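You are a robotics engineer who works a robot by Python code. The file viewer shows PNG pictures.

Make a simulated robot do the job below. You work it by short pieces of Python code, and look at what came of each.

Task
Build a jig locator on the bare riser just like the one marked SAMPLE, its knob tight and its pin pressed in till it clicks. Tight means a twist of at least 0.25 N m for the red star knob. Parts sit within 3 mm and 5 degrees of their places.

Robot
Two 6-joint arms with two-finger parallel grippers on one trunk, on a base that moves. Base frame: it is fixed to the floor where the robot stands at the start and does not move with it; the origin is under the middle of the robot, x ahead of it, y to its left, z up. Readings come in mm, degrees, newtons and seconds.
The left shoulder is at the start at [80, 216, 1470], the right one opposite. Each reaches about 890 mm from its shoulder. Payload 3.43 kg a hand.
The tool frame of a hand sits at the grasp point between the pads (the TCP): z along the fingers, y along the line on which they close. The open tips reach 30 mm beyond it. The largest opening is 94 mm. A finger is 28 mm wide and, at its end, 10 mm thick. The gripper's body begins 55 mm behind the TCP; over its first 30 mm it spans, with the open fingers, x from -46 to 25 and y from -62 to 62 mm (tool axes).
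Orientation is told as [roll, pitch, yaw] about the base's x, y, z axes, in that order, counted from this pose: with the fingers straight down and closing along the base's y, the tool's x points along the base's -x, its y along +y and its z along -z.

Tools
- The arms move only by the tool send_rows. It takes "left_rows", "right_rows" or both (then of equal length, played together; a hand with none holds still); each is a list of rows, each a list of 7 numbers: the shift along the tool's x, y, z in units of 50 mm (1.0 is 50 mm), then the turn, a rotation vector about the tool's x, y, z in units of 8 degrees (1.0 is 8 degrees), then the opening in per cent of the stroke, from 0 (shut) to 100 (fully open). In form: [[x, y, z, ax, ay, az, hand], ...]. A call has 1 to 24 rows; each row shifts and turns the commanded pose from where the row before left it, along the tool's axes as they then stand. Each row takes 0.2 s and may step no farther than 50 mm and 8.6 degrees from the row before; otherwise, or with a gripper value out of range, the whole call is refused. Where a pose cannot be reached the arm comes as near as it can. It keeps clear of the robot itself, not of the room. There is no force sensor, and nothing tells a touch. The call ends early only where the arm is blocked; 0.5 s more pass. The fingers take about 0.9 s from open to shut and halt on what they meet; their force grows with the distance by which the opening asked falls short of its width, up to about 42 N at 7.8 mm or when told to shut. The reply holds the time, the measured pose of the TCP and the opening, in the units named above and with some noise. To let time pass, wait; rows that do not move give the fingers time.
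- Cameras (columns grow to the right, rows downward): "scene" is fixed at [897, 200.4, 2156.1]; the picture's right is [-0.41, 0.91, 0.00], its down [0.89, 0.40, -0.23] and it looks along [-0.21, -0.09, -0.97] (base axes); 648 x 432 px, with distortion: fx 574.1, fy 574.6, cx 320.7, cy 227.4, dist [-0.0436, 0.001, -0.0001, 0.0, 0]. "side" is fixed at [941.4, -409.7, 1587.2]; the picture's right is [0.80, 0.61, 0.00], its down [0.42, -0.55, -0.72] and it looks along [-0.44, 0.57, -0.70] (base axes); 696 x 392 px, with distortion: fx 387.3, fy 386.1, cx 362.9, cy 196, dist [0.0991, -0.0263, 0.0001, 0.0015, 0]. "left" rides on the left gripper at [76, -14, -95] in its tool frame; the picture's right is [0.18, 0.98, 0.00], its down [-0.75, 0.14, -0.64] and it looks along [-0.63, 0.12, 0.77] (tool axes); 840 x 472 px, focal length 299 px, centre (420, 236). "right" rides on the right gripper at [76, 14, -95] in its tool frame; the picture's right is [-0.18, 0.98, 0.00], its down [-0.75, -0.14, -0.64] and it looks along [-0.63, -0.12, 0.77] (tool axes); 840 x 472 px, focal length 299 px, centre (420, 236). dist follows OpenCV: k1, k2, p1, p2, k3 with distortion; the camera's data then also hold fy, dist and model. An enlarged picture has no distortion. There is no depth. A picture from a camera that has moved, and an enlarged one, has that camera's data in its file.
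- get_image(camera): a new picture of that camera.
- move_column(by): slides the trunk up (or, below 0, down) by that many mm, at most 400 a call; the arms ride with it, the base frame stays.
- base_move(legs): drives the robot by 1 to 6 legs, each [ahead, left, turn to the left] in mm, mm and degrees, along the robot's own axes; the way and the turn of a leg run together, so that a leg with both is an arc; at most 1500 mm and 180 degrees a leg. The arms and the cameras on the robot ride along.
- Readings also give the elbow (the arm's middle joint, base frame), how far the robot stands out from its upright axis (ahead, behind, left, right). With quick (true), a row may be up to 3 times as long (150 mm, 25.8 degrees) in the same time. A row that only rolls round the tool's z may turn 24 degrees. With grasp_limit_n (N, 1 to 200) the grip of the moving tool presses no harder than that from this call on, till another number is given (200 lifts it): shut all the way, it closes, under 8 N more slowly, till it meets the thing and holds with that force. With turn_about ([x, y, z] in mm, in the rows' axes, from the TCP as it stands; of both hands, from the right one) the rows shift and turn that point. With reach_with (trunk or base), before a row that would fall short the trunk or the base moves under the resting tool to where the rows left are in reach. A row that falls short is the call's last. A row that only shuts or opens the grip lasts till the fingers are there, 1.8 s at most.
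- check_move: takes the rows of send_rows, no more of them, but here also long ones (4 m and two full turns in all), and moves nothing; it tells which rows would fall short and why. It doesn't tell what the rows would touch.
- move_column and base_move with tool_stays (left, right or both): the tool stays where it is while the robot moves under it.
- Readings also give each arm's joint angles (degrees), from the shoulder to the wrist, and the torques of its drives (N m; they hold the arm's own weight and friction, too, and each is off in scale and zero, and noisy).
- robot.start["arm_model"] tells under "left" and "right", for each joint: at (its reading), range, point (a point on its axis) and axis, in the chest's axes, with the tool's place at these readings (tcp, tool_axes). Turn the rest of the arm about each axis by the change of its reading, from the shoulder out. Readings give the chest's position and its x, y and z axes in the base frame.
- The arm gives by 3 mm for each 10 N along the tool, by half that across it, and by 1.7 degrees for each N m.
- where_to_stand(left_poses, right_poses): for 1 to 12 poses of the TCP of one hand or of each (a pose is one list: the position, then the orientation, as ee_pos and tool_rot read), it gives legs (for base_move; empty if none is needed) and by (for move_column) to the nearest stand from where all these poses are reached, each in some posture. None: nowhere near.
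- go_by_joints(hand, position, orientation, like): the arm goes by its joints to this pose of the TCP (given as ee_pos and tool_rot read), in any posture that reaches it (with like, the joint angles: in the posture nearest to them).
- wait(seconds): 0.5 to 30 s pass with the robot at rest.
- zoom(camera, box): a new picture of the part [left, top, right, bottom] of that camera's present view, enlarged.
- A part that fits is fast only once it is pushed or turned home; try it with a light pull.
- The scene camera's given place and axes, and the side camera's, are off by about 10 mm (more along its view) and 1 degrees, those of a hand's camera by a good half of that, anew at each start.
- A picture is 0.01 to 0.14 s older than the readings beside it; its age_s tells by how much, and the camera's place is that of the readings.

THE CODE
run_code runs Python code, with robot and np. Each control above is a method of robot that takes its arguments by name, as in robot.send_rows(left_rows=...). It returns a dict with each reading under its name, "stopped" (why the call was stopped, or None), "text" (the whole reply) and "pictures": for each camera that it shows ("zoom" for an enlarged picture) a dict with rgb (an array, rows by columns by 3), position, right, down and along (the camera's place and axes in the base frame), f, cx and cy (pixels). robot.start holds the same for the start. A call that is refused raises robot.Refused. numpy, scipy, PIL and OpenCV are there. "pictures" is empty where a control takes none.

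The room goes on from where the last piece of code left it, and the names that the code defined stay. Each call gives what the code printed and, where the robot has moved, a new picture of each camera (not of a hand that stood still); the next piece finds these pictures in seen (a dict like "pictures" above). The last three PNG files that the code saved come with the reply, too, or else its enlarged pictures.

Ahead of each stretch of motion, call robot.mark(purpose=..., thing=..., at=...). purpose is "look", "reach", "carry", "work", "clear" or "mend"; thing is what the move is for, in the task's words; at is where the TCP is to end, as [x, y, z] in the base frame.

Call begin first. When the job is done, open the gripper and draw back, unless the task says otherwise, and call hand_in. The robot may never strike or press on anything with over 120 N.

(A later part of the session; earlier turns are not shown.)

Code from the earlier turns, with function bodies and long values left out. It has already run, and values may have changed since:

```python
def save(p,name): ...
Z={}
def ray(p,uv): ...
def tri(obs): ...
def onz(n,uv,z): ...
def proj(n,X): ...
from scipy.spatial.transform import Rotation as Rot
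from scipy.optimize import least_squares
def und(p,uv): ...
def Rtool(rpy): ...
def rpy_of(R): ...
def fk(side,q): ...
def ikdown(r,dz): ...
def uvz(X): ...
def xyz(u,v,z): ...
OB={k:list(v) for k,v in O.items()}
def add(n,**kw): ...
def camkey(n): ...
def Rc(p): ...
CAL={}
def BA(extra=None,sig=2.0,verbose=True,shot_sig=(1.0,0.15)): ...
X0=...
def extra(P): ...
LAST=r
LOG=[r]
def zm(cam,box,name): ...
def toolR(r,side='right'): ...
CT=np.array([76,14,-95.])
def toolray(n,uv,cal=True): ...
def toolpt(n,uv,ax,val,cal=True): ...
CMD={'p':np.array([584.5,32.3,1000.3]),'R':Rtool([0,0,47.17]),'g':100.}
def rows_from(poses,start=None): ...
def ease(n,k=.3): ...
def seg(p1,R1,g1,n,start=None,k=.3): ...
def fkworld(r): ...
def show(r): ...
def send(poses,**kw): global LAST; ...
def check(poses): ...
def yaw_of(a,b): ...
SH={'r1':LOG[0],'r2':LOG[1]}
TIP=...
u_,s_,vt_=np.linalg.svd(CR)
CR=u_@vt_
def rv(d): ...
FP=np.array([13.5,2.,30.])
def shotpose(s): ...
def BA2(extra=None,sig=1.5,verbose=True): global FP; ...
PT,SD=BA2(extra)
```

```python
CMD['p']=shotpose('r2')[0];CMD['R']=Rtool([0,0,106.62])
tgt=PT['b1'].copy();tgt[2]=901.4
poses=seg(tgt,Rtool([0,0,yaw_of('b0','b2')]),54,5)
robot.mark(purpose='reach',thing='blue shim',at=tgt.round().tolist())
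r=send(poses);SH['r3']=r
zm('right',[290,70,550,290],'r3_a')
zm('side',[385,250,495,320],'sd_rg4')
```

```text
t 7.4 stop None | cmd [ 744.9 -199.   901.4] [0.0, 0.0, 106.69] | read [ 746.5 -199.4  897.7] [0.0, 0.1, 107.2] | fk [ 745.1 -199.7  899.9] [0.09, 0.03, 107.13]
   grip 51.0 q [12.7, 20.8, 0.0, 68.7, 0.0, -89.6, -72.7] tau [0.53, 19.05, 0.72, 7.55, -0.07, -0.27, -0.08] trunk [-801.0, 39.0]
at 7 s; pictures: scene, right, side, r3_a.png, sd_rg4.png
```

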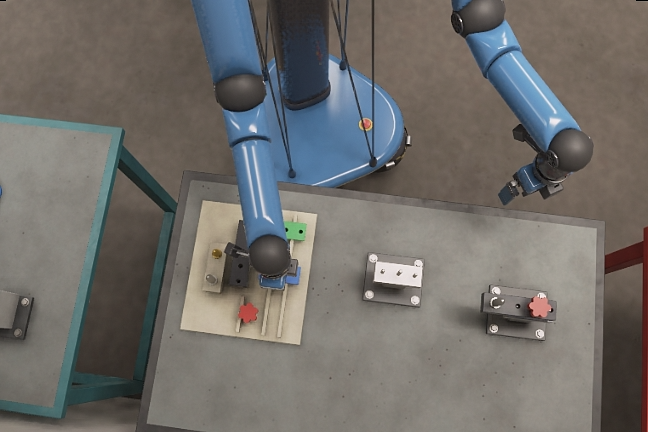

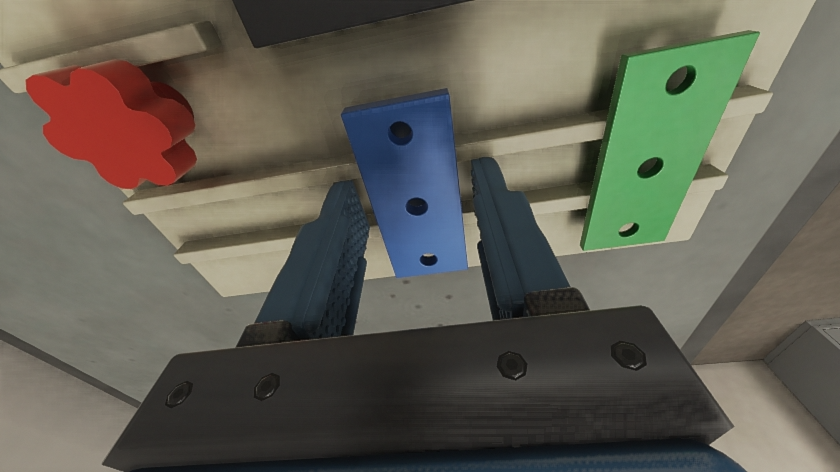

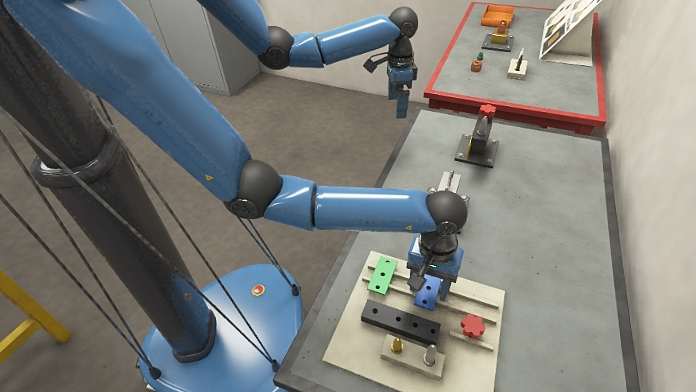

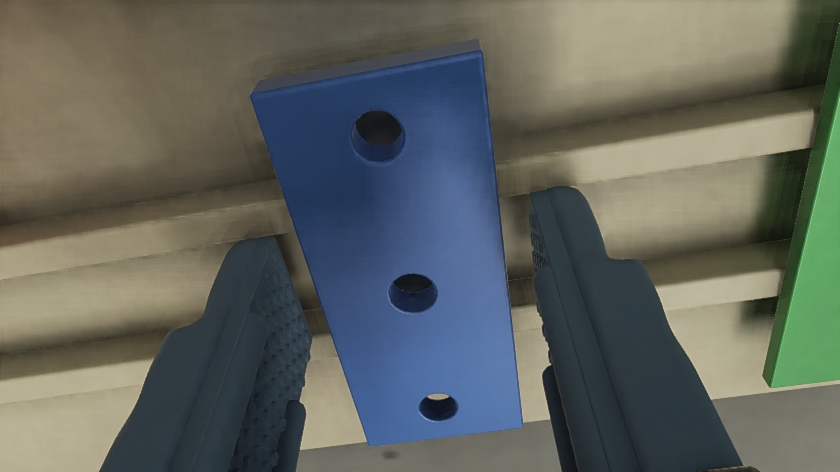

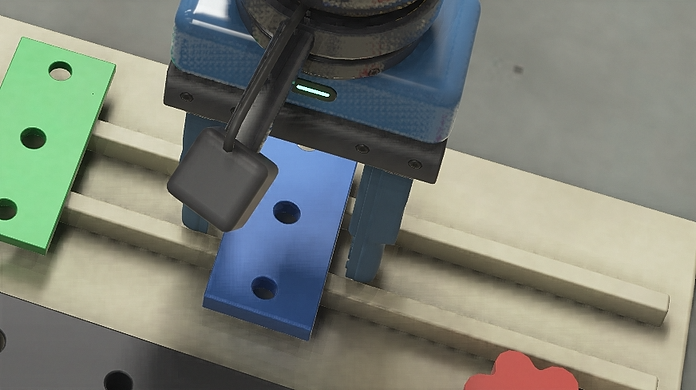

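```python
add('r3_a',b0=(378,136),b1=(413,293),b2=(438.5,407.5),bc10=(251,95),bc00=(483,51),bc01=(522,428),bc11=(368,445),bb10=(259,80),bb00=(478,39))
TIP+= [('r3_a','r3',50.8,1,-1,(275,237)),('r3_a','r3',50.8,-1,-1,(311,344)),('r3_a','r3',50.8,1,1,(531,193)),('sd_rg4','r3',50.8,1,-1,(347,276)),('sd_rg4','r3',50.8,1,1,(207,231))]
zm('right',[560,10,800,260],'r3_b')
PT,SD=BA2(extra)
for k in ['b0','b1','b2','bb00','bb10','g1','k0','k2','kb00','stud','dowA','dowB','top00','mat01','pinS','knob','s00']: print(k,uvz(PT[k]),SD[k])
p,R=shotpose('r3');print(yaw_of('b0','b2'),yaw_of('dowA','dowB'),uvz(p),rpy_of(R),[R.T@(PT[k]-p) for k in('b0','b1','b2')])
```

```text
rms 0.65 [('stud', 'l_riser', [0.0, 4.0]), ('bolt00', 'l_riser', [0.0, 3.0])]
tips [[0.4, -0.4], [1.2, 1.6], [-0.5, 1.3], [0.1, -1.2], [-1.0, 0.1], [0.4, 1.9], [0.8, 0.5], [0.7, -0.7], [-0.7, 0.0], [-1.3, -0.3], [1.2, -4.8], [-0.4, 0.4], [0.1, 0.3], [-1.1, 1.9]] FP [14.   1.5 29.8]
scene [-2.33, 4.57, 9.45, -0.37, -0.28, 0.76] [4.86, 4.24, 4.32, 0.19, 0.22, 0.14]
side [-5.54, 1.36, 7.9, -0.07, 0.07, 0.16] [2.78, 2.8, 3.16, 0.18, 0.18, 0.15]
left [-1.43, -0.42, 6.79, -0.01, 0.01, 0.04] [1.45, 1.54, 1.64, 0.2, 0.18, 0.17]
right [2.12, -2.75, 4.84, -0.11, -0.15, 0.01] [0.38, 0.62, 1.32, 0.15, 0.13, 0.12]
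r1 [-0.26, -0.09, 0.06, -0.0, -0.0, -0.01] [0.48, 0.42, 0.42, 0.08, 0.08, 0.07]
r2 [0.14, 0.04, -0.11, -0.0, 0.0, -0.03] [0.36, 0.35, 0.39, 0.08, 0.08, 0.07]
r3 [0.08, 0.16, 0.1, 0.0, -0.0, 0.02] [0.36, 0.36, 0.4, 0.08, 0.08, 0.08]
b0 [ 744.6 -233.3  877.6] [0.4 0.7 1.1]
b1 [ 745.  -199.2  877.5] [0.4 0.7 1.2]
b2 [ 745.4 -165.1  877.5] [0.4 0.6 1.1]
bb00 [ 724.9 -243.8  870.2] [0.4 0.7 1.2]
bb10 [ 764.3 -244.2  869.8] [0.5 0.7 1.4]
g1 [ 644.8 -198.1  874.4] [0.5 0.6 1.1]
k0 [ 657.1 -287.3  877.5] [0.6 0.8 1.2]
k2 [ 739.2 -288.3  877.5] [0.6 0.8 1.2]
kb00 [ 634.5 -306.7  858.3] [0.6 0.9 1.3]
stud [728.1  56.5 985.7] [0.7 0.8 1.3]
dowA [727.7  22.5 963.8] [0.7 0.8 1.3]
dowB [728.6  90.4 963.8] [0.8 0.9 1.3]
top00 [706.4   7.4 941.4] [0.7 0.7 1.3]
mat01 [ 596.  -133.3  857.3] [0.6 0.7 1.2]
pinS [ 777.8 -345.   932.6] [0.7 0.9 1.2]
knob [ 840.6 -254.6  887.5] [0.8 1.2 2.2]
s00 [751.2 231.9 968.8] [1.1 1.4 1.5]
106.66680700966629 106.53032925828941 [ 745.2 -199.6  900. ] [  0.1   0.  107.2] [array([33.7,  0.5, 22.4]), array([-0.4,  0.2, 22.5]), array([-34.5,  -0.1,  22.5])]
at 7 s; pictures: r3_b.png
```

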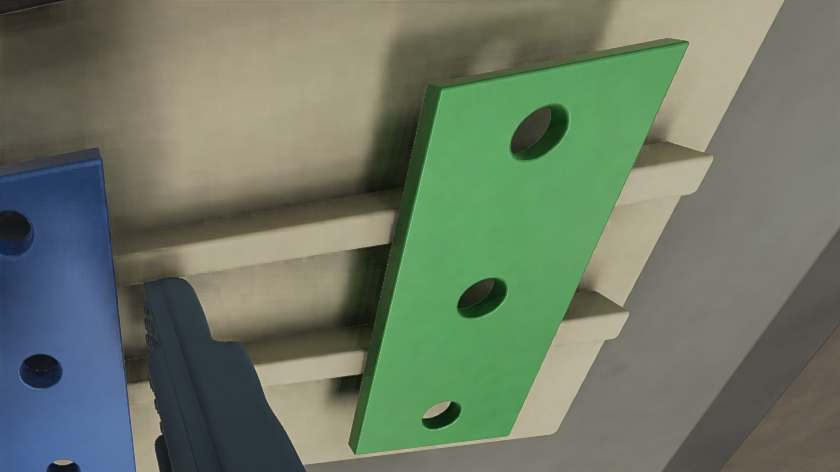

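```python
from scipy.interpolate import BSpline
def curve(ctrl,R1,g1,n,k=.3,rot=(0,1),grip=(0,1),start=None):
    p0,R0_,g0=(CMD['p'],CMD['R'],CMD['g']) if start is None else start
    C=np.array([p0]+list(ctrl));d=min(3,len(C)-1);kn=np.r_[[0]*d,np.linspace(0,1,len(C)-d+1),[1]*d]
    Q=BSpline(kn,C,d)(np.linspace(0,1,600));s=np.r_[0,np.cumsum(np.linalg.norm(np.diff(Q,axis=0),axis=1))];s/=s[-1]
    w=Rot.from_matrix(R0_.T@R1).as_rotvec();out=[]
    for e in ease(n,k):
        q=np.array([np.interp(e,s,Q[:,i]) for i in range(3)])
        a=np.clip((e-rot[0])/(rot[1]-rot[0]),0,1);b=np.clip((e-grip[0])/(grip[1]-grip[0]),0,1)
        out.append((q,R0_@Rot.from_rotvec(w*a).as_matrix(),g0+(g1-g0)*b))
    return out
def stats(poses):
    A=np.array(rows_from(poses));print('max step',np.linalg.norm(A[:,:3],axis=1).max()*50,'max turn',np.linalg.norm(A[:,3:6],axis=1).max()*8,[uvz(p[0]).round().astype(int).tolist() for p in poses])
robot.mark(purpose='reach',thing='blue shim',at=CMD['p'].round().tolist())
r=send([(CMD['p'],CMD['R'],0.)])
if 35<r['right_grip_width']<43:
    st=PT['stud'];u,v,_=uvz(st);tgt=xyz(u,v,1025)
    poses=curve([xyz(745,-199,960),xyz(740,-150,1030),xyz(730,-30,1032),tgt],Rtool([0,0,yaw_of('dowA','dowB')]),0,12)
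    stats(poses);check(poses)
    robot.mark(purpose='carry',thing='blue shim',at=xyz(u,v,972).round().tolist())
    r=send(poses);SH['r4']=r
    zm('right',[290,70,550,290],'r4_a')
    zm('side',[400,140,500,240],'sd_r4')
```

```text
t 8.6 stop None | cmd [ 744.9 -199.   901.4] [0.0, 0.0, 106.69] | read [ 746.3 -199.2  897.6] [0.1, 0.1, 107.2] | fk [ 745.9 -199.9  900.7] [0.06, 0.12, 107.13]
   grip 39.6 q [12.7, 20.9, 0.0, 68.7, -0.1, -89.7, -72.7] tau [0.73, 20.24, 0.74, 7.53, -0.05, -0.15, -0.13] trunk [-801.0, 39.0]
max step 35.81049996534894 max turn 0.016974600422250383 [[745, -199, 911], [745, -197, 930], [744, -189, 958], [742, -170, 988], [740, -141, 1009], [737, -108, 1021], [734, -73, 1027], [732, -37, 1029], [730, -1, 1029], [729, 28, 1027], [728, 47, 1026], [728, 56, 1025]]
every row is in reach
t 11.4 stop None | cmd [ 728.1   56.5 1025. ] [0.0, 0.0, 106.53] | read [ 729.3   58.2 1021.9] [0.0, 0.3, 106.5] | fk [ 727.7   57.1 1023.3] [0.0, 0.28, 106.61]
   grip 0.1 q [-12.3, 43.3, 0.0, 52.7, -0.2, -96.2, -47.2] tau [0.77, 26.29, 0.72, 7.63, 0.02, -0.2, -0.16] trunk [-801.0, 39.0]
at 11 s; pictures: scene, right, side, r4_a.png, sd_r4.png
```

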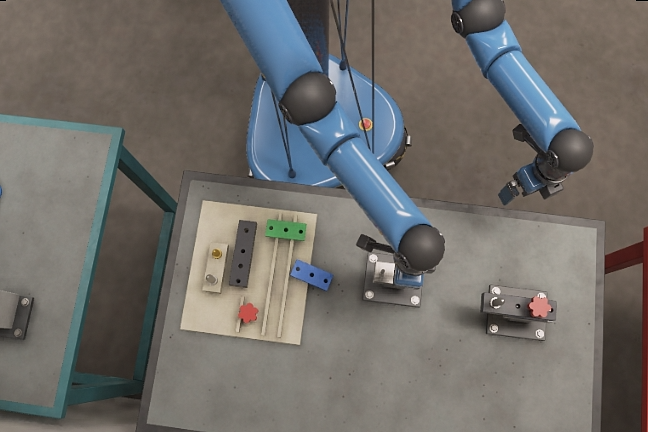

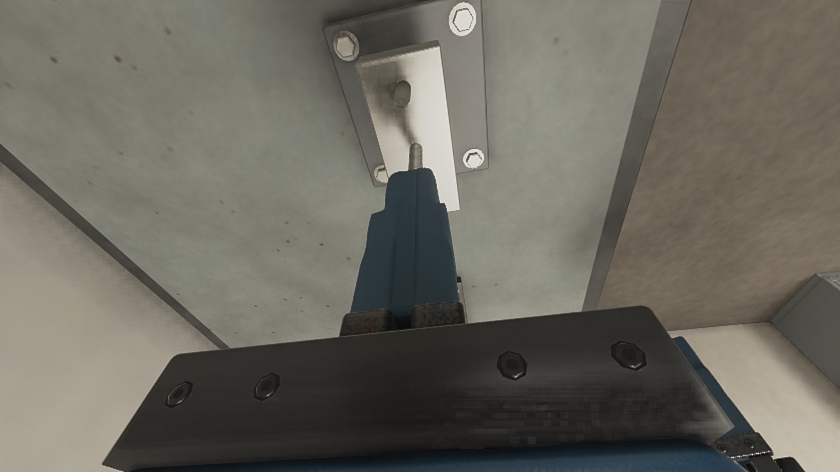

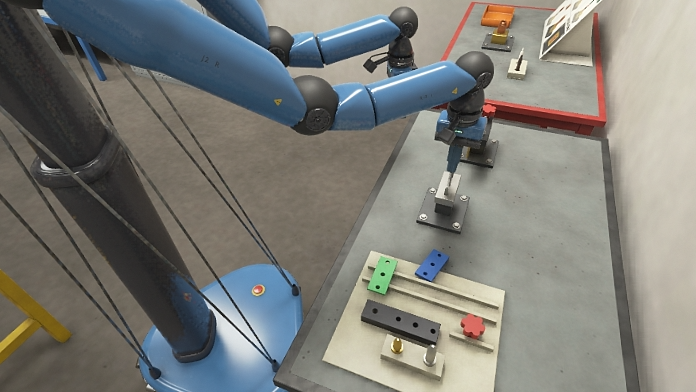

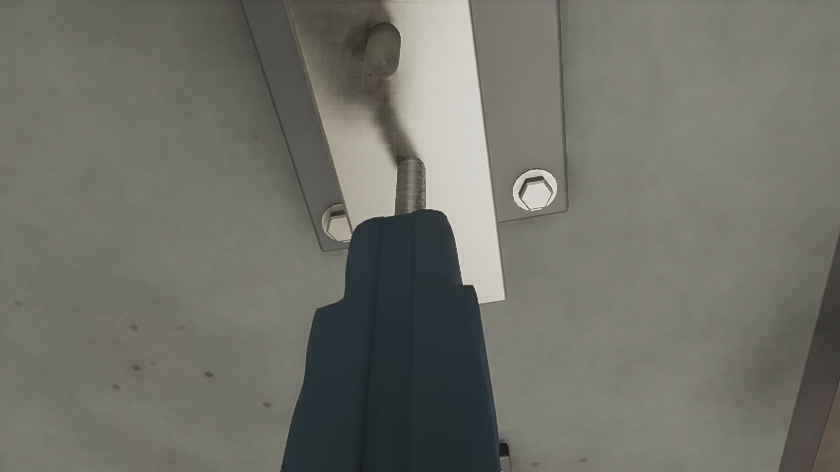

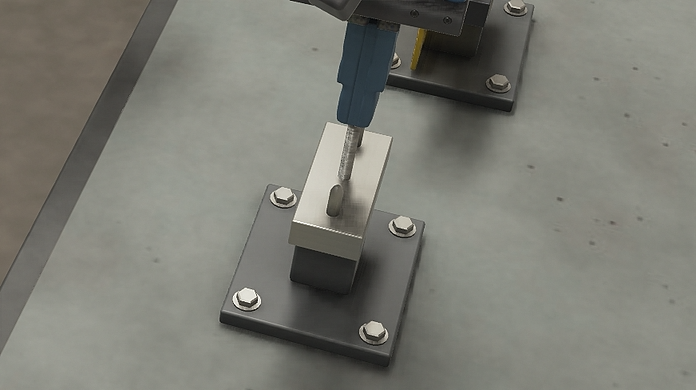

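```python
zm('side',[390,232,480,300],'sd_b2')
zm('scene',[262,240,352,305],'sc_b2')
zm('right',[310,0,520,200],'r4_b')
print(LOG[-2]['text'])
```

```text
t: 8.6
left_ee_pos: [409.4, 448.0, 999.8]
left_tool_rot: [0.0, 0.0, 47.2]
left_grip_width: 93.7
left_joint angles: [1.4, 29.2, 0.0, 73.6, 0.0, -102.7, -1.4]
left_joint torques: [-0.31, 23.06, 0.82, 10.25, -0.15, -0.08, 0.09]
left_elbow: [199.0, 208.1, 1168.4]
right_ee_pos: [771.8, 31.7, 897.6]
right_tool_rot: [0.1, 0.1, 107.2]
right_grip_width: 39.6
right_joint angles: [12.7, 20.9, 0.0, 68.7, -0.1, -89.7, -72.7]
right_joint torques: [0.73, 20.24, 0.74, 7.53, -0.05, -0.15, -0.13]
right_elbow: [510.1, -147.5, 1141.5]
right joints allow a turn about the tool's z of: [240.0, -100.0]
trunk travel left (down, up): [-801.0, 39.0]
robot x, y, heading: [161.5, -153.3, 47.1]
stands out: [653.0, 398.0, 366.0, 407.0]
chest position: [164.0, -151.3, 1470.3]
chest axes: [[0.68, 0.7332, -0.0003], [-0.7332, 0.68, 0.0], [0.0002, 0.0002, 1.0]]
at 11 s; pictures: sd_b2.png, sc_b2.png, r4_b.png
```

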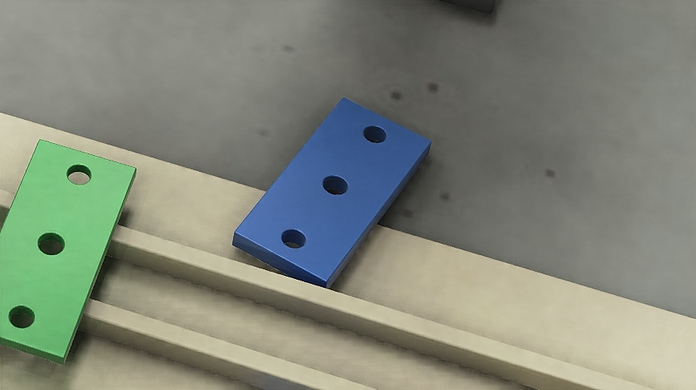

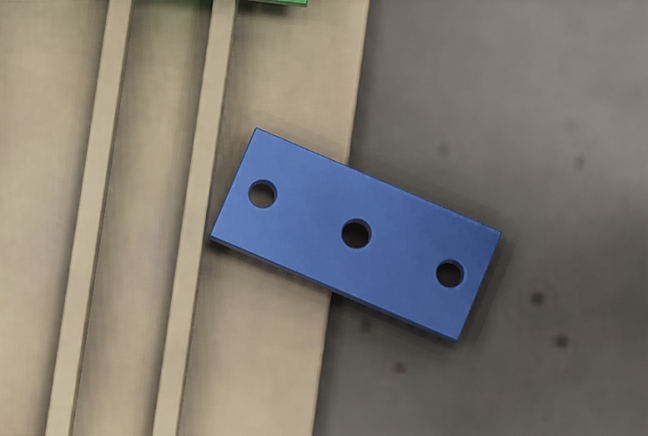

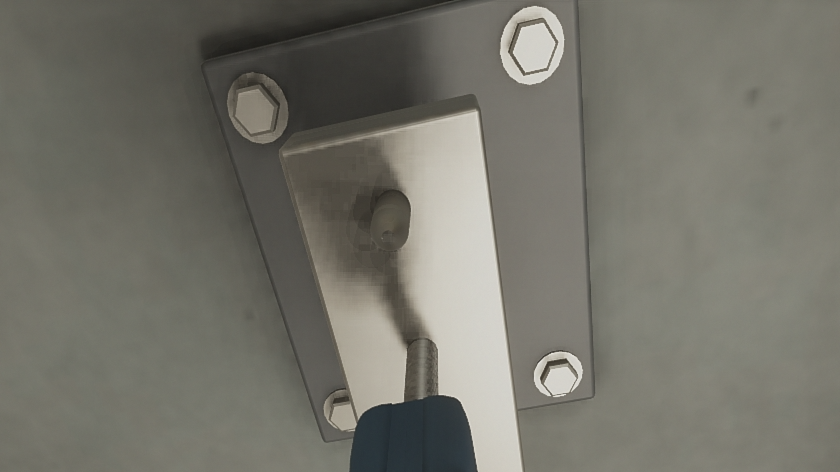

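```python
add('sd_b2',n0=(293,238.5),n1=(335,185.5),n2=(374.5,134),nc00=(234,234),nc10=(327,281),nc01=(343,97),nc11=(431,141),g0=(21,317),g1=(51,243.5),g2=(79,174.5),sp1=(396,96),sp2=(433,87),sp3=(550,174),sp4=(445,197),sp5=(408,213))
add('sc_b2',n0=(262,194),n1=(356,233.5),n2=(450.5,273),nc00=(256,127),nc10=(210,236),nc01=(502,232),nc11=(457,340),sp1=(537,298),sp2=(561,341),sp4=(400,368),sp5=(366,327))
OB.pop('sp3')
add('r4_b',dowA=(386,235),top00=(477,108),top10=(282,152),bolt00=(533,47),bolt10=(254,111),bolt01=(559,380))
add('r4_a',top01=(506,299))
PT,SD=BA2(extra)
for k in ['n0','n1','n2','nc00','nc10','nc01','nc11','sp1','sp2','sp4','sp5','mat01','b1','bb00','stud','dowA','dowB','top00']: print(k,uvz(PT[k]),SD[k])
print(yaw_of('n0','n2'),yaw_of('dowA','dowB'))
```

```text
rms 0.64 [('stud', 'l_riser', [0.0, 4.0]), ('bolt00', 'l_riser', [0.0, 4.0]), ('bolt01', 'l_riser', [0.0, 3.0])]
tips [[-0.0, -0.2], [0.8, 1.7], [-0.3, 1.0], [0.4, -1.6], [-1.0, 0.2], [0.5, 1.8], [0.6, 0.4], [0.5, -0.9], [-0.4, 0.0], [-1.2, -0.4], [1.3, -4.9], [-0.8, 0.3], [-0.3, 0.2], [-0.8, 2.0]] FP [13.9  1.3 29.8]
scene [-2.54, 3.92, 12.84, -0.42, -0.27, 0.78] [4.47, 3.77, 2.88, 0.17, 0.2, 0.12]
side [-5.62, 1.81, 10.24, -0.08, 0.11, 0.14] [2.49, 2.55, 2.27, 0.16, 0.16, 0.13]
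left [-2.03, -0.56, 7.56, -0.0, -0.0, 0.04] [1.28, 1.41, 1.53, 0.19, 0.17, 0.16]
right [2.1, -2.8, 5.6, -0.1, -0.15, 0.04] [0.35, 0.58, 1.13, 0.13, 0.12, 0.1]
r1 [-0.07, -0.09, -0.05, -0.01, -0.02, 0.0] [0.43, 0.39, 0.4, 0.07, 0.08, 0.07]
r2 [0.11, -0.07, -0.15, -0.0, -0.0, -0.02] [0.34, 0.33, 0.38, 0.08, 0.08, 0.07]
r3 [0.04, 0.07, 0.13, 0.01, -0.0, 0.02] [0.34, 0.35, 0.4, 0.08, 0.08, 0.08]
r4 [-0.15, 0.22, 0.14, 0.0, 0.02, -0.02] [0.42, 0.45, 0.46, 0.08, 0.08, 0.08]
n0 [ 730.2 -160.6  868.3] [0.5 0.7 1.6]
n1 [ 739.5 -128.   864.3] [0.5 0.7 1.6]
n2 [748.7 -95.2 860.7] [0.6 0.7 1.6]
nc00 [ 708.1 -165.4  867.3] [0.5 0.7 1.6]
nc10 [ 746.5 -175.9  869.9] [0.5 0.7 1.5]
nc01 [732.7 -79.6 858.8] [0.6 0.7 1.6]
nc11 [770.6 -90.6 860.2] [0.6 0.7 1.6]
sp1 [752.6 -65.6 851.3] [0.6 0.8 1.6]
sp2 [766.1 -56.1 851.7] [0.6 0.8 1.6]
sp4 [ 781.  -108.6  851. ] [0.6 0.8 1.6]
sp5 [ 768.7 -121.5  851.5] [0.6 0.7 1.6]
mat01 [ 596.4 -133.3  857.1] [0.5 0.6 1.2]
b1 [ 745.1 -199.1  877.2] [0.4 0.7 1.1]
bb00 [ 725.  -243.5  870. ] [0.4 0.6 1.2]
stud [728.4  55.9 985.1] [0.5 0.6 1.2]
dowA [728.   22.  963.2] [0.5 0.6 1.2]
dowB [728.7  89.9 963.3] [0.6 0.7 1.2]
top00 [706.4   7.  941.1] [0.4 0.6 1.2]
91.49691079541873 106.64536788259274
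at 11 s; pictures: none, as the robot has not moved
```

```python
CMD['p']=CMD['p']+xyz(0,-.2,-1.0);CMD['R']=rv([0,0,.18])@CMD['R']
e=PT['n2']-PT['n0'];e[2]=0;e/=np.linalg.norm(e)
tgt=PT['n1']+20*e;tgt[2]=881.5
poses=curve([xyz(730,-20,1028),tgt+[0,0,130],tgt+[0,0,60],tgt+[0,0,30],tgt],Rtool([0,0,yaw_of('n0','n2')]),54,12,rot=(0,.7),grip=(0.05,.5))
stats(poses);check(poses)
robot.mark(purpose='mend',thing='blue shim',at=tgt.round().tolist())
r=send(poses);SH['r5']=r
zm('right',[270,20,570,280],'r5_a')
zm('side',[390,232,480,300],'sd_r5')
```

```text
max step 30.012005320070813 max turn 2.357207694897846 [[728, 49, 1024], [729, 32, 1025], [730, 8, 1025], [733, -22, 1023], [736, -51, 1018], [740, -79, 1008], [744, -101, 989], [745, -108, 960], [745, -109, 930], [745, -109, 905], [745, -109, 889], [745, -109, 882]]
every row is in reach
t 14.7 stop None | cmd [ 744.9 -108.8  881.5] [0.0, 0.0, 91.5] | read [ 745.2 -108.3  881.2] [0.0, 0.0, 91.8] | fk [ 744.9 -107.2  882. ] [-0.08, -0.07, 91.63]
   grip 50.4 q [2.8, 28.5, 0.0, 53.2, 0.0, -81.6, -47.3] tau [0.64, 21.67, 0.7, 7.2, -0.06, -0.22, -0.14] trunk [-801.0, 39.0]
at 15 s; pictures: scene, right, side, r5_a.png, sd_r5.png
```

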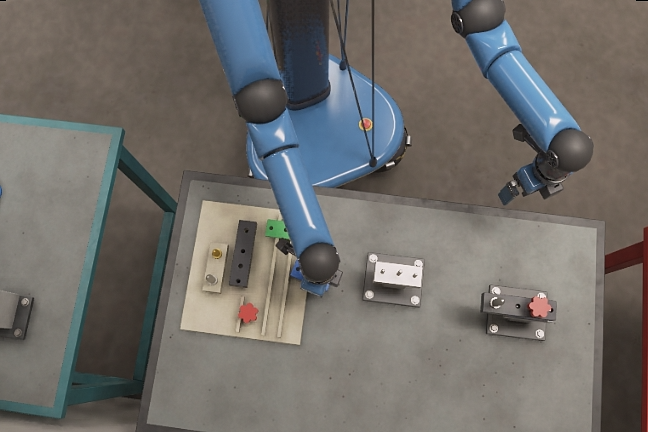

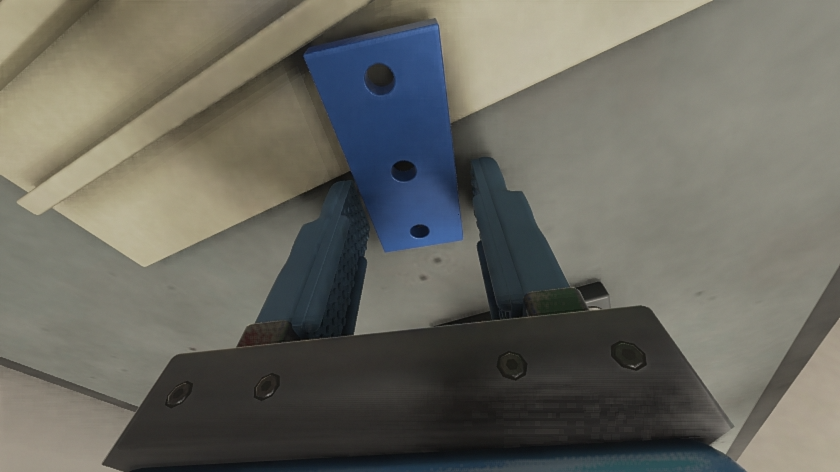

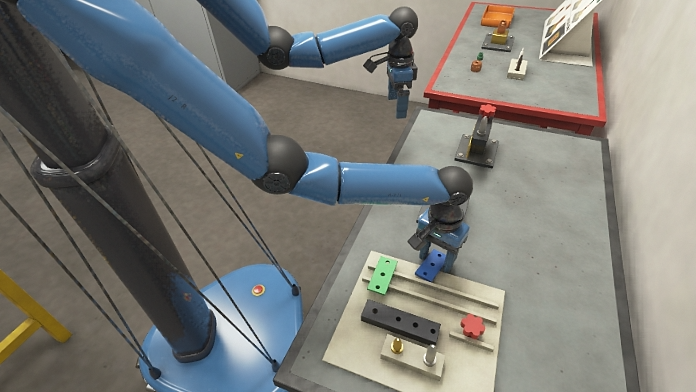

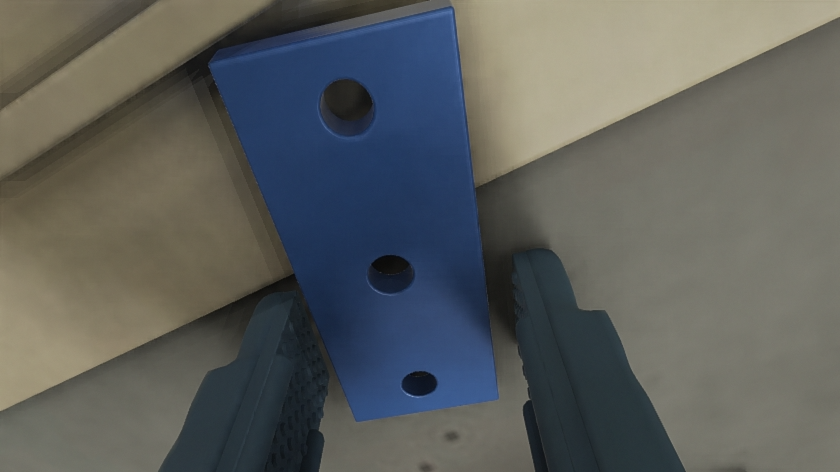

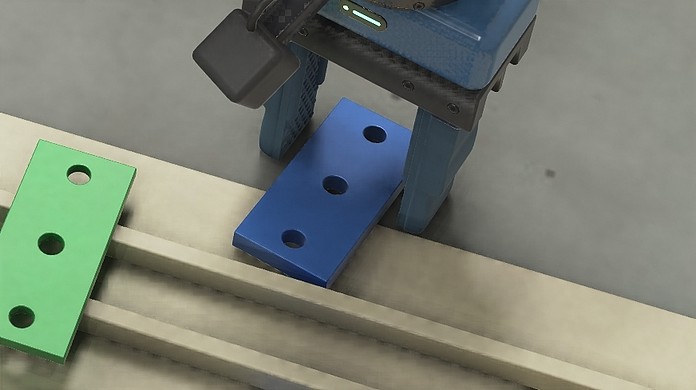

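```python
add('r5_a',n0=(347,107.5),n1=(391,274.5),n2=(419.5,384),nc10=(208,65),nc00=(454,9),nc01=(498,400),nc11=(356,421),sp1=(451,436))
r=send([(CMD['p'],CMD['R'],0.),(CMD['p'],CMD['R'],0.)])
zm('right',[270,20,570,280],'h5_a')
r=send(seg(CMD['p']+[0,0,20],CMD['R'],0,4))
zm('right',[270,20,570,280],'h5_b')
zm('side',[390,222,480,290],'sd_h5')
```

```text
t 16.4 stop None | cmd [ 744.9 -108.8  881.5] [0.0, 0.0, 91.5] | read [ 747.  -106.9  881.8] [-0.1, 0.0, 91.8] | fk [ 744.3 -107.6  882.2] [-0.0, -0.01, 91.53]
   grip 39.7 q [2.8, 28.4, 0.0, 53.4, 0.0, -81.8, -47.2] tau [1.1, 21.46, 0.71, 6.57, -0.15, -0.17, -0.16] trunk [-801.0, 39.0]
t 17.5 stop None | cmd [ 744.9 -108.8  901.5] [0.0, 0.0, 91.5] | read [ 745.1 -109.   899.9] [0.0, -0.1, 91.8] | fk [ 743.7 -107.9  901.9] [-0.08, -0.07, 91.62]
   grip 39.7 q [2.8, 27.2, 0.0, 59.0, 0.0, -86.1, -47.3] tau [0.26, 22.7, 0.63, 7.1, -0.05, -0.27, -0.08] trunk [-801.0, 39.0]
at 18 s; pictures: scene, right, side, h5_a.png, h5_b.png, sd_h5.png
```

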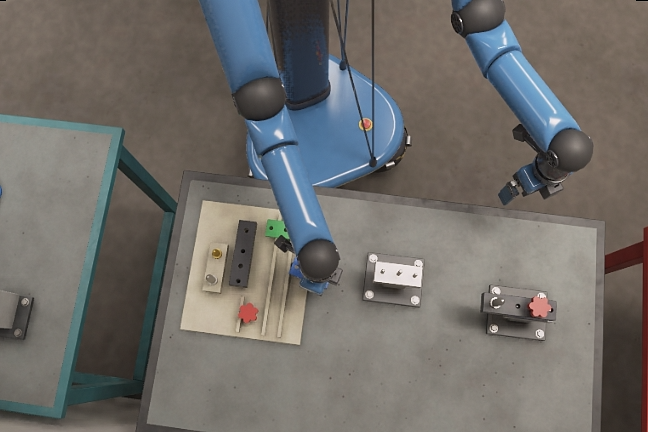

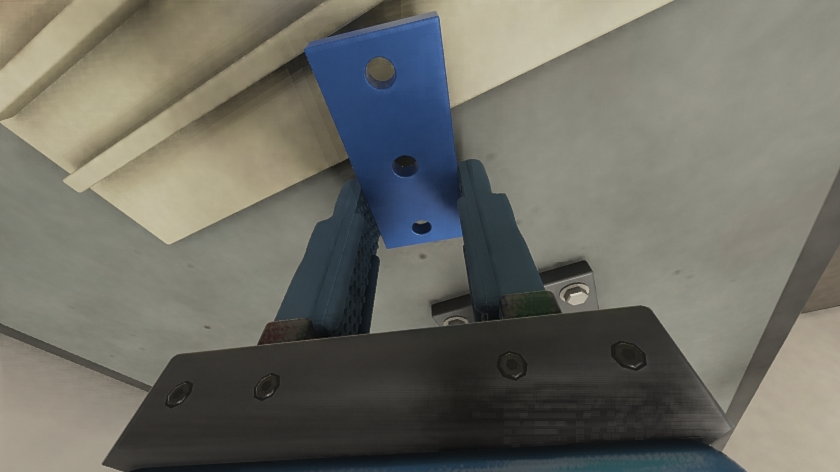

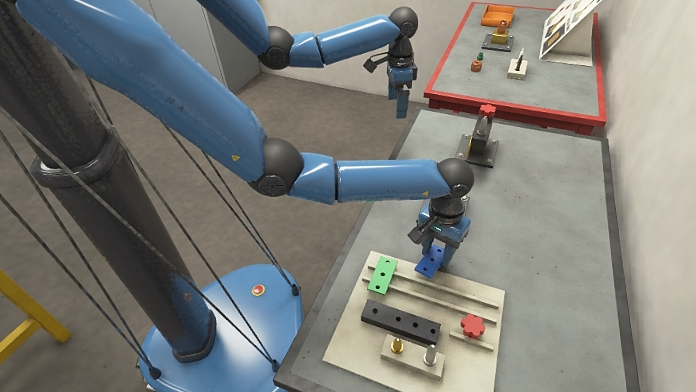

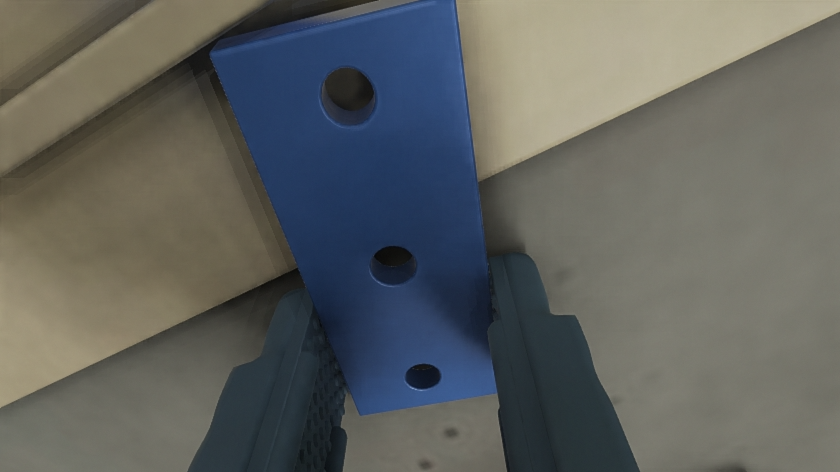

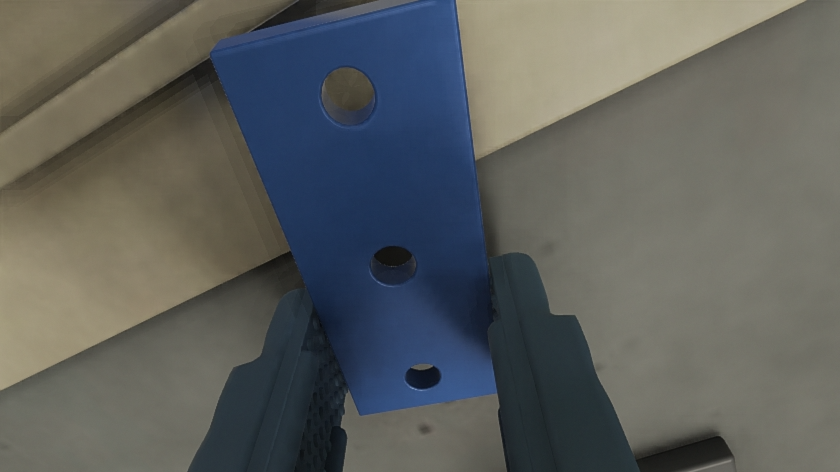

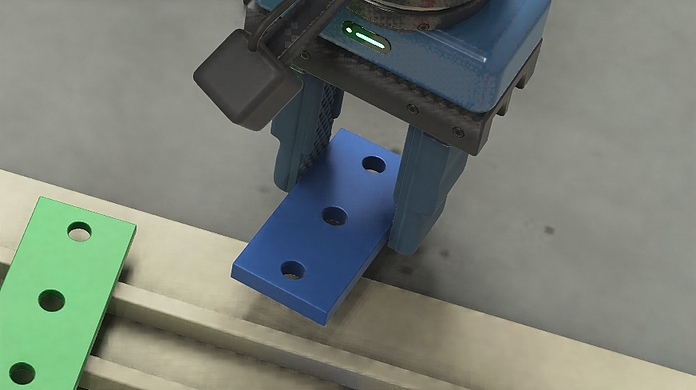

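```python
PT,SD=BA2(extra,verbose=False)
def camT():
    d=CAL['right'];return CT+CR@d[:3],CR@rv(d[3:])
def projT(n,X):
    o,R=camT();p=Z[n];v=(np.atleast_2d(X)-o)@R
    return np.c_[p['cx']+p['f']*v[:,0]/v[:,2],p['cy']+p['f']*v[:,1]/v[:,2]]
def pnp(obs,x0,prior=None):
    def f(x):
        R=rv(x[3:]);r=np.concatenate([(projT(n,x[:3]+R@np.array(m))[0]-uv) for n,m,uv in obs])
        return r if prior is None else np.r_[r,prior(x)]
    s=least_squares(f,x0);print('pnp',np.round(s.x,2).tolist(),'res',np.abs(s.fun).max().round(1));return s.x[:3],rv(s.x[3:])
print(np.linalg.norm(PT['b0']-PT['b2']),np.linalg.norm(PT['dowA']-PT['dowB']),np.linalg.norm(PT['bc00']-PT['bc01']),np.linalg.norm(PT['bc00']-PT['bc10']))
hs=34.0
obs=[('h5_b',(hs,0,0),(348.5,97)),('h5_b',(0,0,0),(393,266)),('h5_b',(-hs,0,0),(423,376.5)),('h5_b',(44.8,-19.8,0),(211,54)),('h5_b',(-44.8,-19.8,0),(360,415))]
tp,tR=pnp(obs,np.array([20,0,17,0,6,0.]))
tp2,tR2=pnp(obs,np.array([20,0,17,0,6,0.]),lambda x:[x[3]/.3,x[1]/.3])
p,R=shotpose('r5');print([R.T@(PT[k]-p) for k in('n0','n1','n2')])
for k in['stud','dowA','dowB','top00']: print(k,uvz(PT[k]))
print(CAL['right'].round(2).tolist(),yaw_of('dowA','dowB'))
```

```text
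68.04206889011391 67.91940301489778 89.38774452009393 39.38755419740751
pnp [21.92, 0.01, 18.27, 1.1, 5.8, -0.58] res 0.7
pnp [21.9, -0.01, 18.19, 0.07, 5.69, -0.6] res 0.9
[array([54.6, -0.7, 13.1]), array([20.6, -0.7, 17. ]), array([-13.3,  -0.8,  20.6])]
stud [728.5  55.9 985.4]
dowA [728.1  22.  963.6]
dowB [728.9  89.9 963.6]
top00 [706.6   7.  941.4]
[2.09, -2.92, 5.45, -0.16, -0.15, 0.04] 106.62204351277475
at 18 s; pictures: none, as the robot has not moved
```

```python
def toolfor(pos,yaw,tp,tR):
    R=Rtool([0,0,yaw])@tR.T;return pos-R@tp,R
tp,tR=tp2,rv([0.4,5.75,-0.6])
YR=yaw_of('dowA','dowB');ST=PT['stud'].copy()
p1,R1=toolfor(np.r_[ST[:2],999.5],YR,tp,tR)
poses=curve([xyz(744,-108,960),xyz(738,-70,1022),xyz(731,20,1026),p1],R1,0,11,rot=(.1,.85))
stats(poses);check(poses)
robot.mark(purpose='carry',thing='blue shim',at=(p1-[0,0,47]).round().tolist())
r=send(poses);SH['r6']=r
zm('right',[270,20,570,280],'r6_a')
zm('side',[410,145,490,225],'sd_r6')
```

```text
max step 30.815828394416815 max turn 2.465613442448864 [[745, -109, 910], [744, -107, 928], [743, -101, 954], [741, -88, 981], [739, -66, 1002], [736, -38, 1015], [734, -8, 1021], [732, 23, 1023], [730, 50, 1022], [729, 68, 1021], [729, 76, 1020]]
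every row is in reach
t 20.1 stop None | cmd [ 729.1   75.9 1019.8] [0.43, -5.75, 106.0] | read [ 729.    76.4 1018.3] [0.4, -5.6, 105.9] | fk [ 728.    76.4 1020.5] [0.4, -5.67, 105.88]
   grip 39.7 q [-12.1, 43.2, 0.0, 52.2, 4.4, -91.8, -46.4] tau [0.67, 27.05, 0.76, 8.0, 0.06, -0.08, -0.13] trunk [-801.0, 39.0]
at 20 s; pictures: scene, right, side, r6_a.png, sd_r6.png
```

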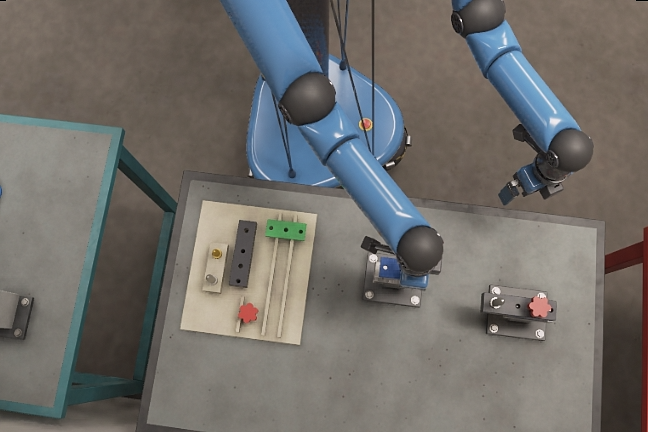

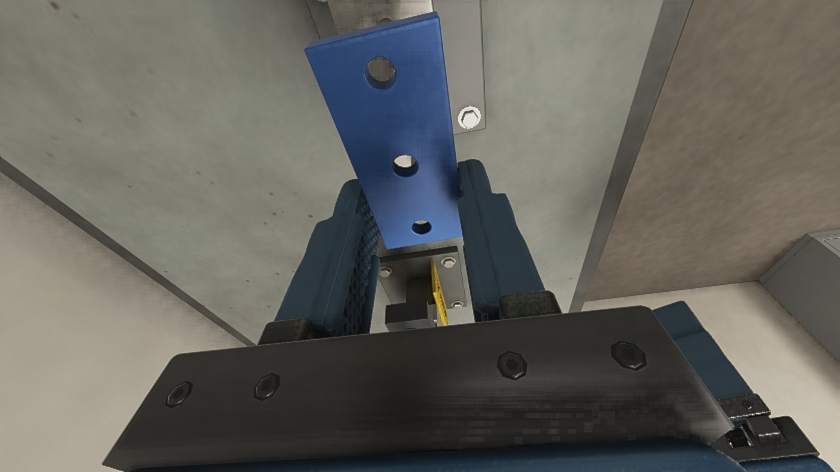

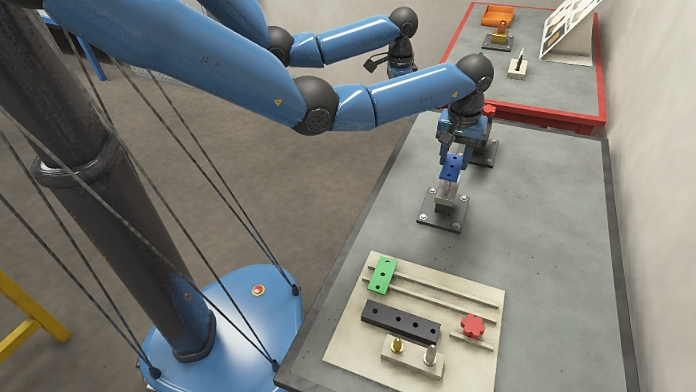

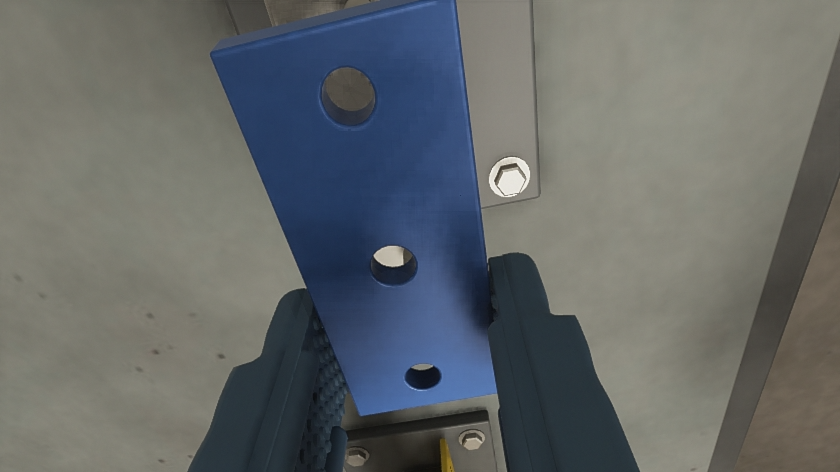

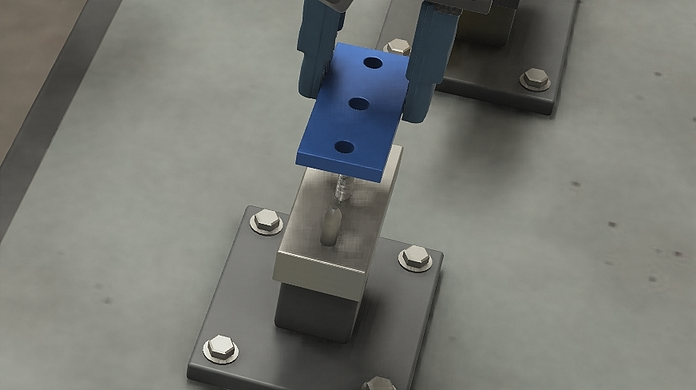

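```python
add('r6_a',m0=(348.5,97),m1=(393.5,266),m2=(423,376.5),bolt01=(511,181),mc10=(211,54))
add('sd_r6',m0=(344.5,147),m1=(358.5,103.5),m2=(372.5,62.5),mc10=(383,171),bolt00=(220.5,345),bolt01=(266,218),bolt11=(415,255))
PT,SD=BA2(extra)
for k in['m0','m1','m2','stud','dowA','dowB','top00']: print(k,uvz(PT[k]),SD[k])
p,R=shotpose('r6');print(uvz(p+R@tp),rpy_of(R@tR))
zm('scene',[355,240,435,300],'sc_r6')
print([proj('sc_r6',PT[k]) for k in ('m0','mc10')])
```

```text
rms 0.63 [('stud', 'l_riser', [0.0, 4.0]), ('bolt00', 'l_riser', [0.0, 3.0])]
tips [[-0.2, -0.3], [0.7, 1.6], [-0.1, 1.1], [0.5, -1.5], [-0.9, 0.1], [0.5, 1.8], [0.6, 0.5], [0.4, -0.8], [-0.3, 0.0], [-1.1, -0.4], [1.4, -4.9], [-0.9, 0.4], [-0.6, 0.2], [-0.8, 2.0]] FP [13.9  1.2 29.8]
scene [-2.66, 3.08, 13.77, -0.47, -0.27, 0.77] [4.4, 3.68, 2.51, 0.17, 0.2, 0.11]
side [-6.19, 2.77, 10.98, -0.03, 0.16, 0.09] [2.32, 2.46, 2.0, 0.15, 0.15, 0.11]
left [-2.24, -0.42, 7.69, -0.01, 0.02, 0.06] [1.27, 1.37, 1.49, 0.19, 0.16, 0.16]
right [2.05, -2.97, 5.83, -0.15, -0.13, 0.03] [0.33, 0.57, 1.07, 0.12, 0.11, 0.1]
r1 [0.02, -0.03, -0.1, -0.01, -0.01, 0.0] [0.43, 0.38, 0.39, 0.07, 0.08, 0.06]
r2 [0.17, 0.07, -0.11, -0.0, -0.0, -0.02] [0.33, 0.32, 0.37, 0.08, 0.08, 0.07]
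r3 [0.09, 0.26, 0.22, 0.01, -0.0, 0.02] [0.32, 0.34, 0.39, 0.08, 0.08, 0.08]
r4 [-0.1, 0.17, 0.14, -0.0, 0.02, -0.01] [0.36, 0.39, 0.45, 0.08, 0.08, 0.08]
r5 [-0.29, -0.71, -0.24, -0.0, 0.0, -0.0] [0.31, 0.35, 0.44, 0.08, 0.08, 0.08]
r6 [0.02, 0.26, 0.15, 0.01, 0.01, 0.0] [0.41, 0.45, 0.48, 0.08, 0.08, 0.08]
m0 [ 726.8   22.6 1000.9] [0.5 0.9 1.8]
m1 [ 727.3   56.5 1000.9] [0.5 1.7 2.3]
m2 [ 727.8   90.3 1000.6] [0.8 3.2 3.3]
stud [728.5  55.9 985.2] [0.4 0.6 1.2]
dowA [728.1  21.9 963.3] [0.4 0.6 1.2]
dowB [728.9  89.8 963.4] [0.5 0.6 1.2]
top00 [706.6   7.  941.2] [0.4 0.6 1.1]
[ 727.5   56.7 1000.4] [ -0.    0.1 106.5]
[array([215.9, 244.7]), array([170.2, 309.6])]
at 20 s; pictures: sc_r6.png
```

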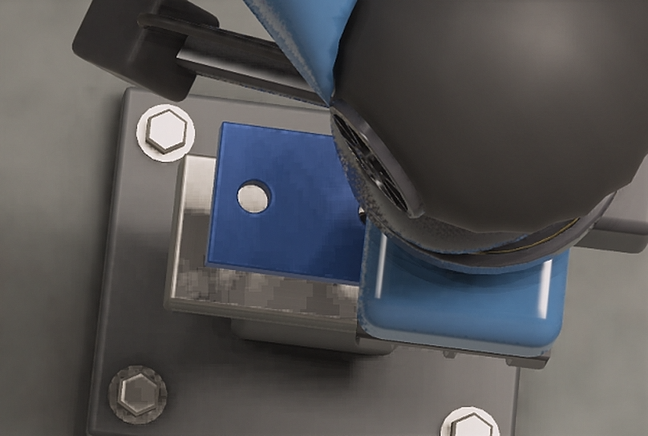

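```python
add('sc_r6',m0=(254.5,196),mc10=(207,264),bolt00=(166,131),bolt10=(137,394))
PT,SD=BA2(extra,verbose=False)
err=PT['stud']-PT['m1'];print(uvz(err),uvz(PT['dowA']-PT['m0']));err[2]=0
p0=CMD['p']+err*0.9
poses=[(p0+[0,0,-dz],CMD['R'],0.) for dz in(2,5,8,12)]
r=send(poses)
zm('right',[270,20,570,280],'h7_a')
zm('side',[410,145,490,225],'sd_r7')
```

```text
[  1.2  -0.6 -15.7] [  1.4  -0.6 -37.8]
t 21.8 stop None | cmd [ 730.2   75.4 1007.8] [0.43, -5.75, 106.0] | read [ 730.3   76.2 1007.2] [0.4, -5.6, 106.0] | fk [ 728.7   75.6 1008.7] [0.39, -5.67, 105.91]
   grip 39.7 q [-12.0, 43.3, 0.0, 49.9, 4.4, -89.6, -46.7] tau [0.42, 27.12, 0.66, 7.68, 0.0, -0.14, -0.1] trunk [-801.0, 39.0]
at 22 s; pictures: scene, right, side, h7_a.png, sd_r7.png
```

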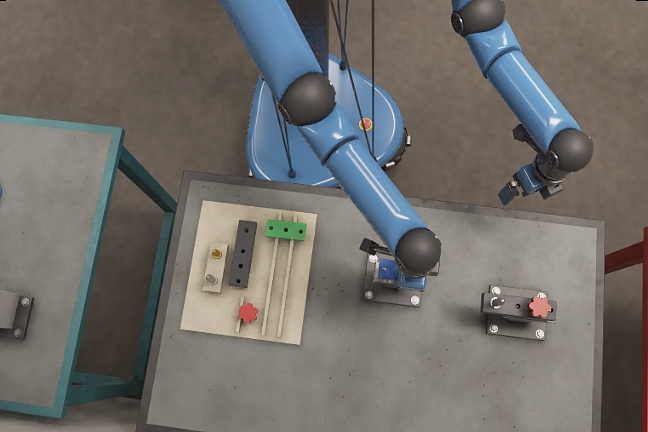

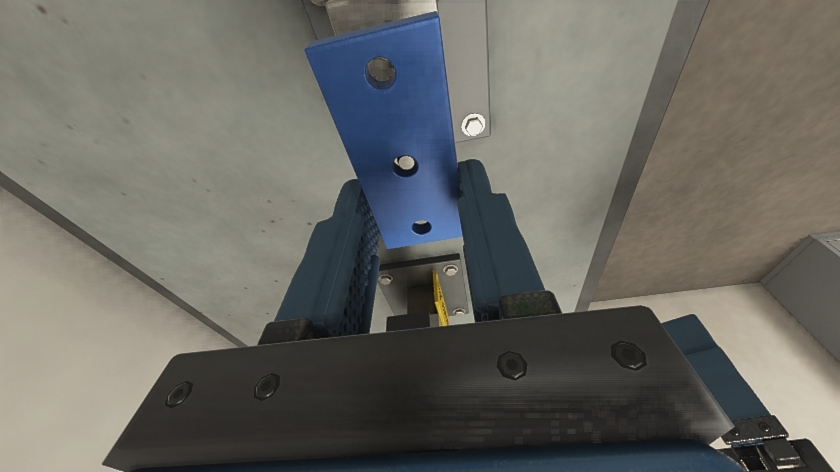

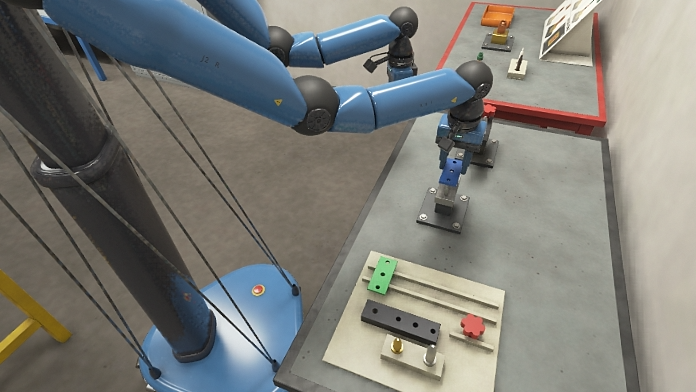

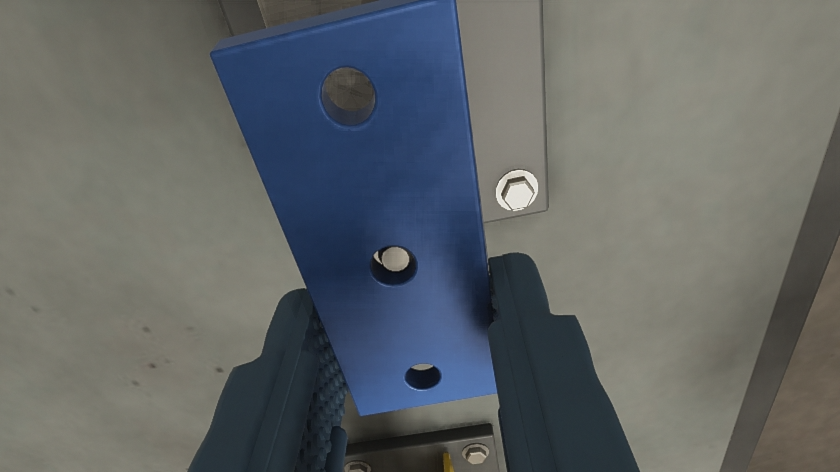

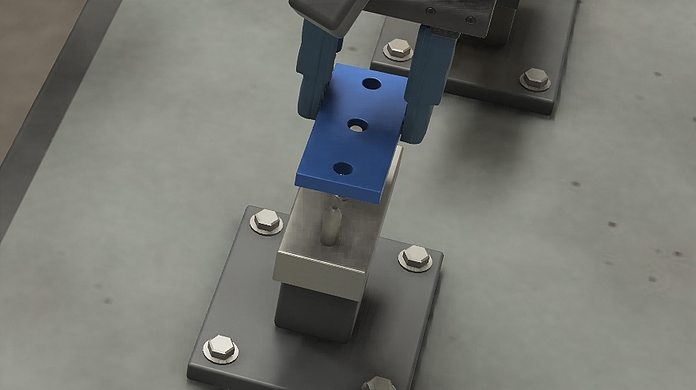

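```python
SH['r7']=LAST;Z['r7_a']=Z['h7_a'];add('r7_a',stud=(395.5,259),bolt01=(517,193))
poses=seg(CMD['p']+xyz(-.2,0,-36.5),CMD['R'],0,6)
r=send(poses);SH['r8']=r
zm('right',[270,20,570,280],'r8_a')
zm('side',[410,155,490,225],'sd_r8')
```

```text
t 23.3 stop None | cmd [730.   75.4 971.3] [0.43, -5.75, 106.0] | read [730.   75.  970.3] [0.4, -5.6, 106.0] | fk [728.7  76.  972.4] [0.4, -5.73, 106.0]
   grip 39.7 q [-12.0, 44.7, 0.0, 40.7, 4.5, -81.8, -47.4] tau [0.99, 26.52, 0.68, 7.39, -0.05, -0.01, -0.12] trunk [-801.0, 39.0]
at 23 s; pictures: scene, right, side, r8_a.png, sd_r8.png
```

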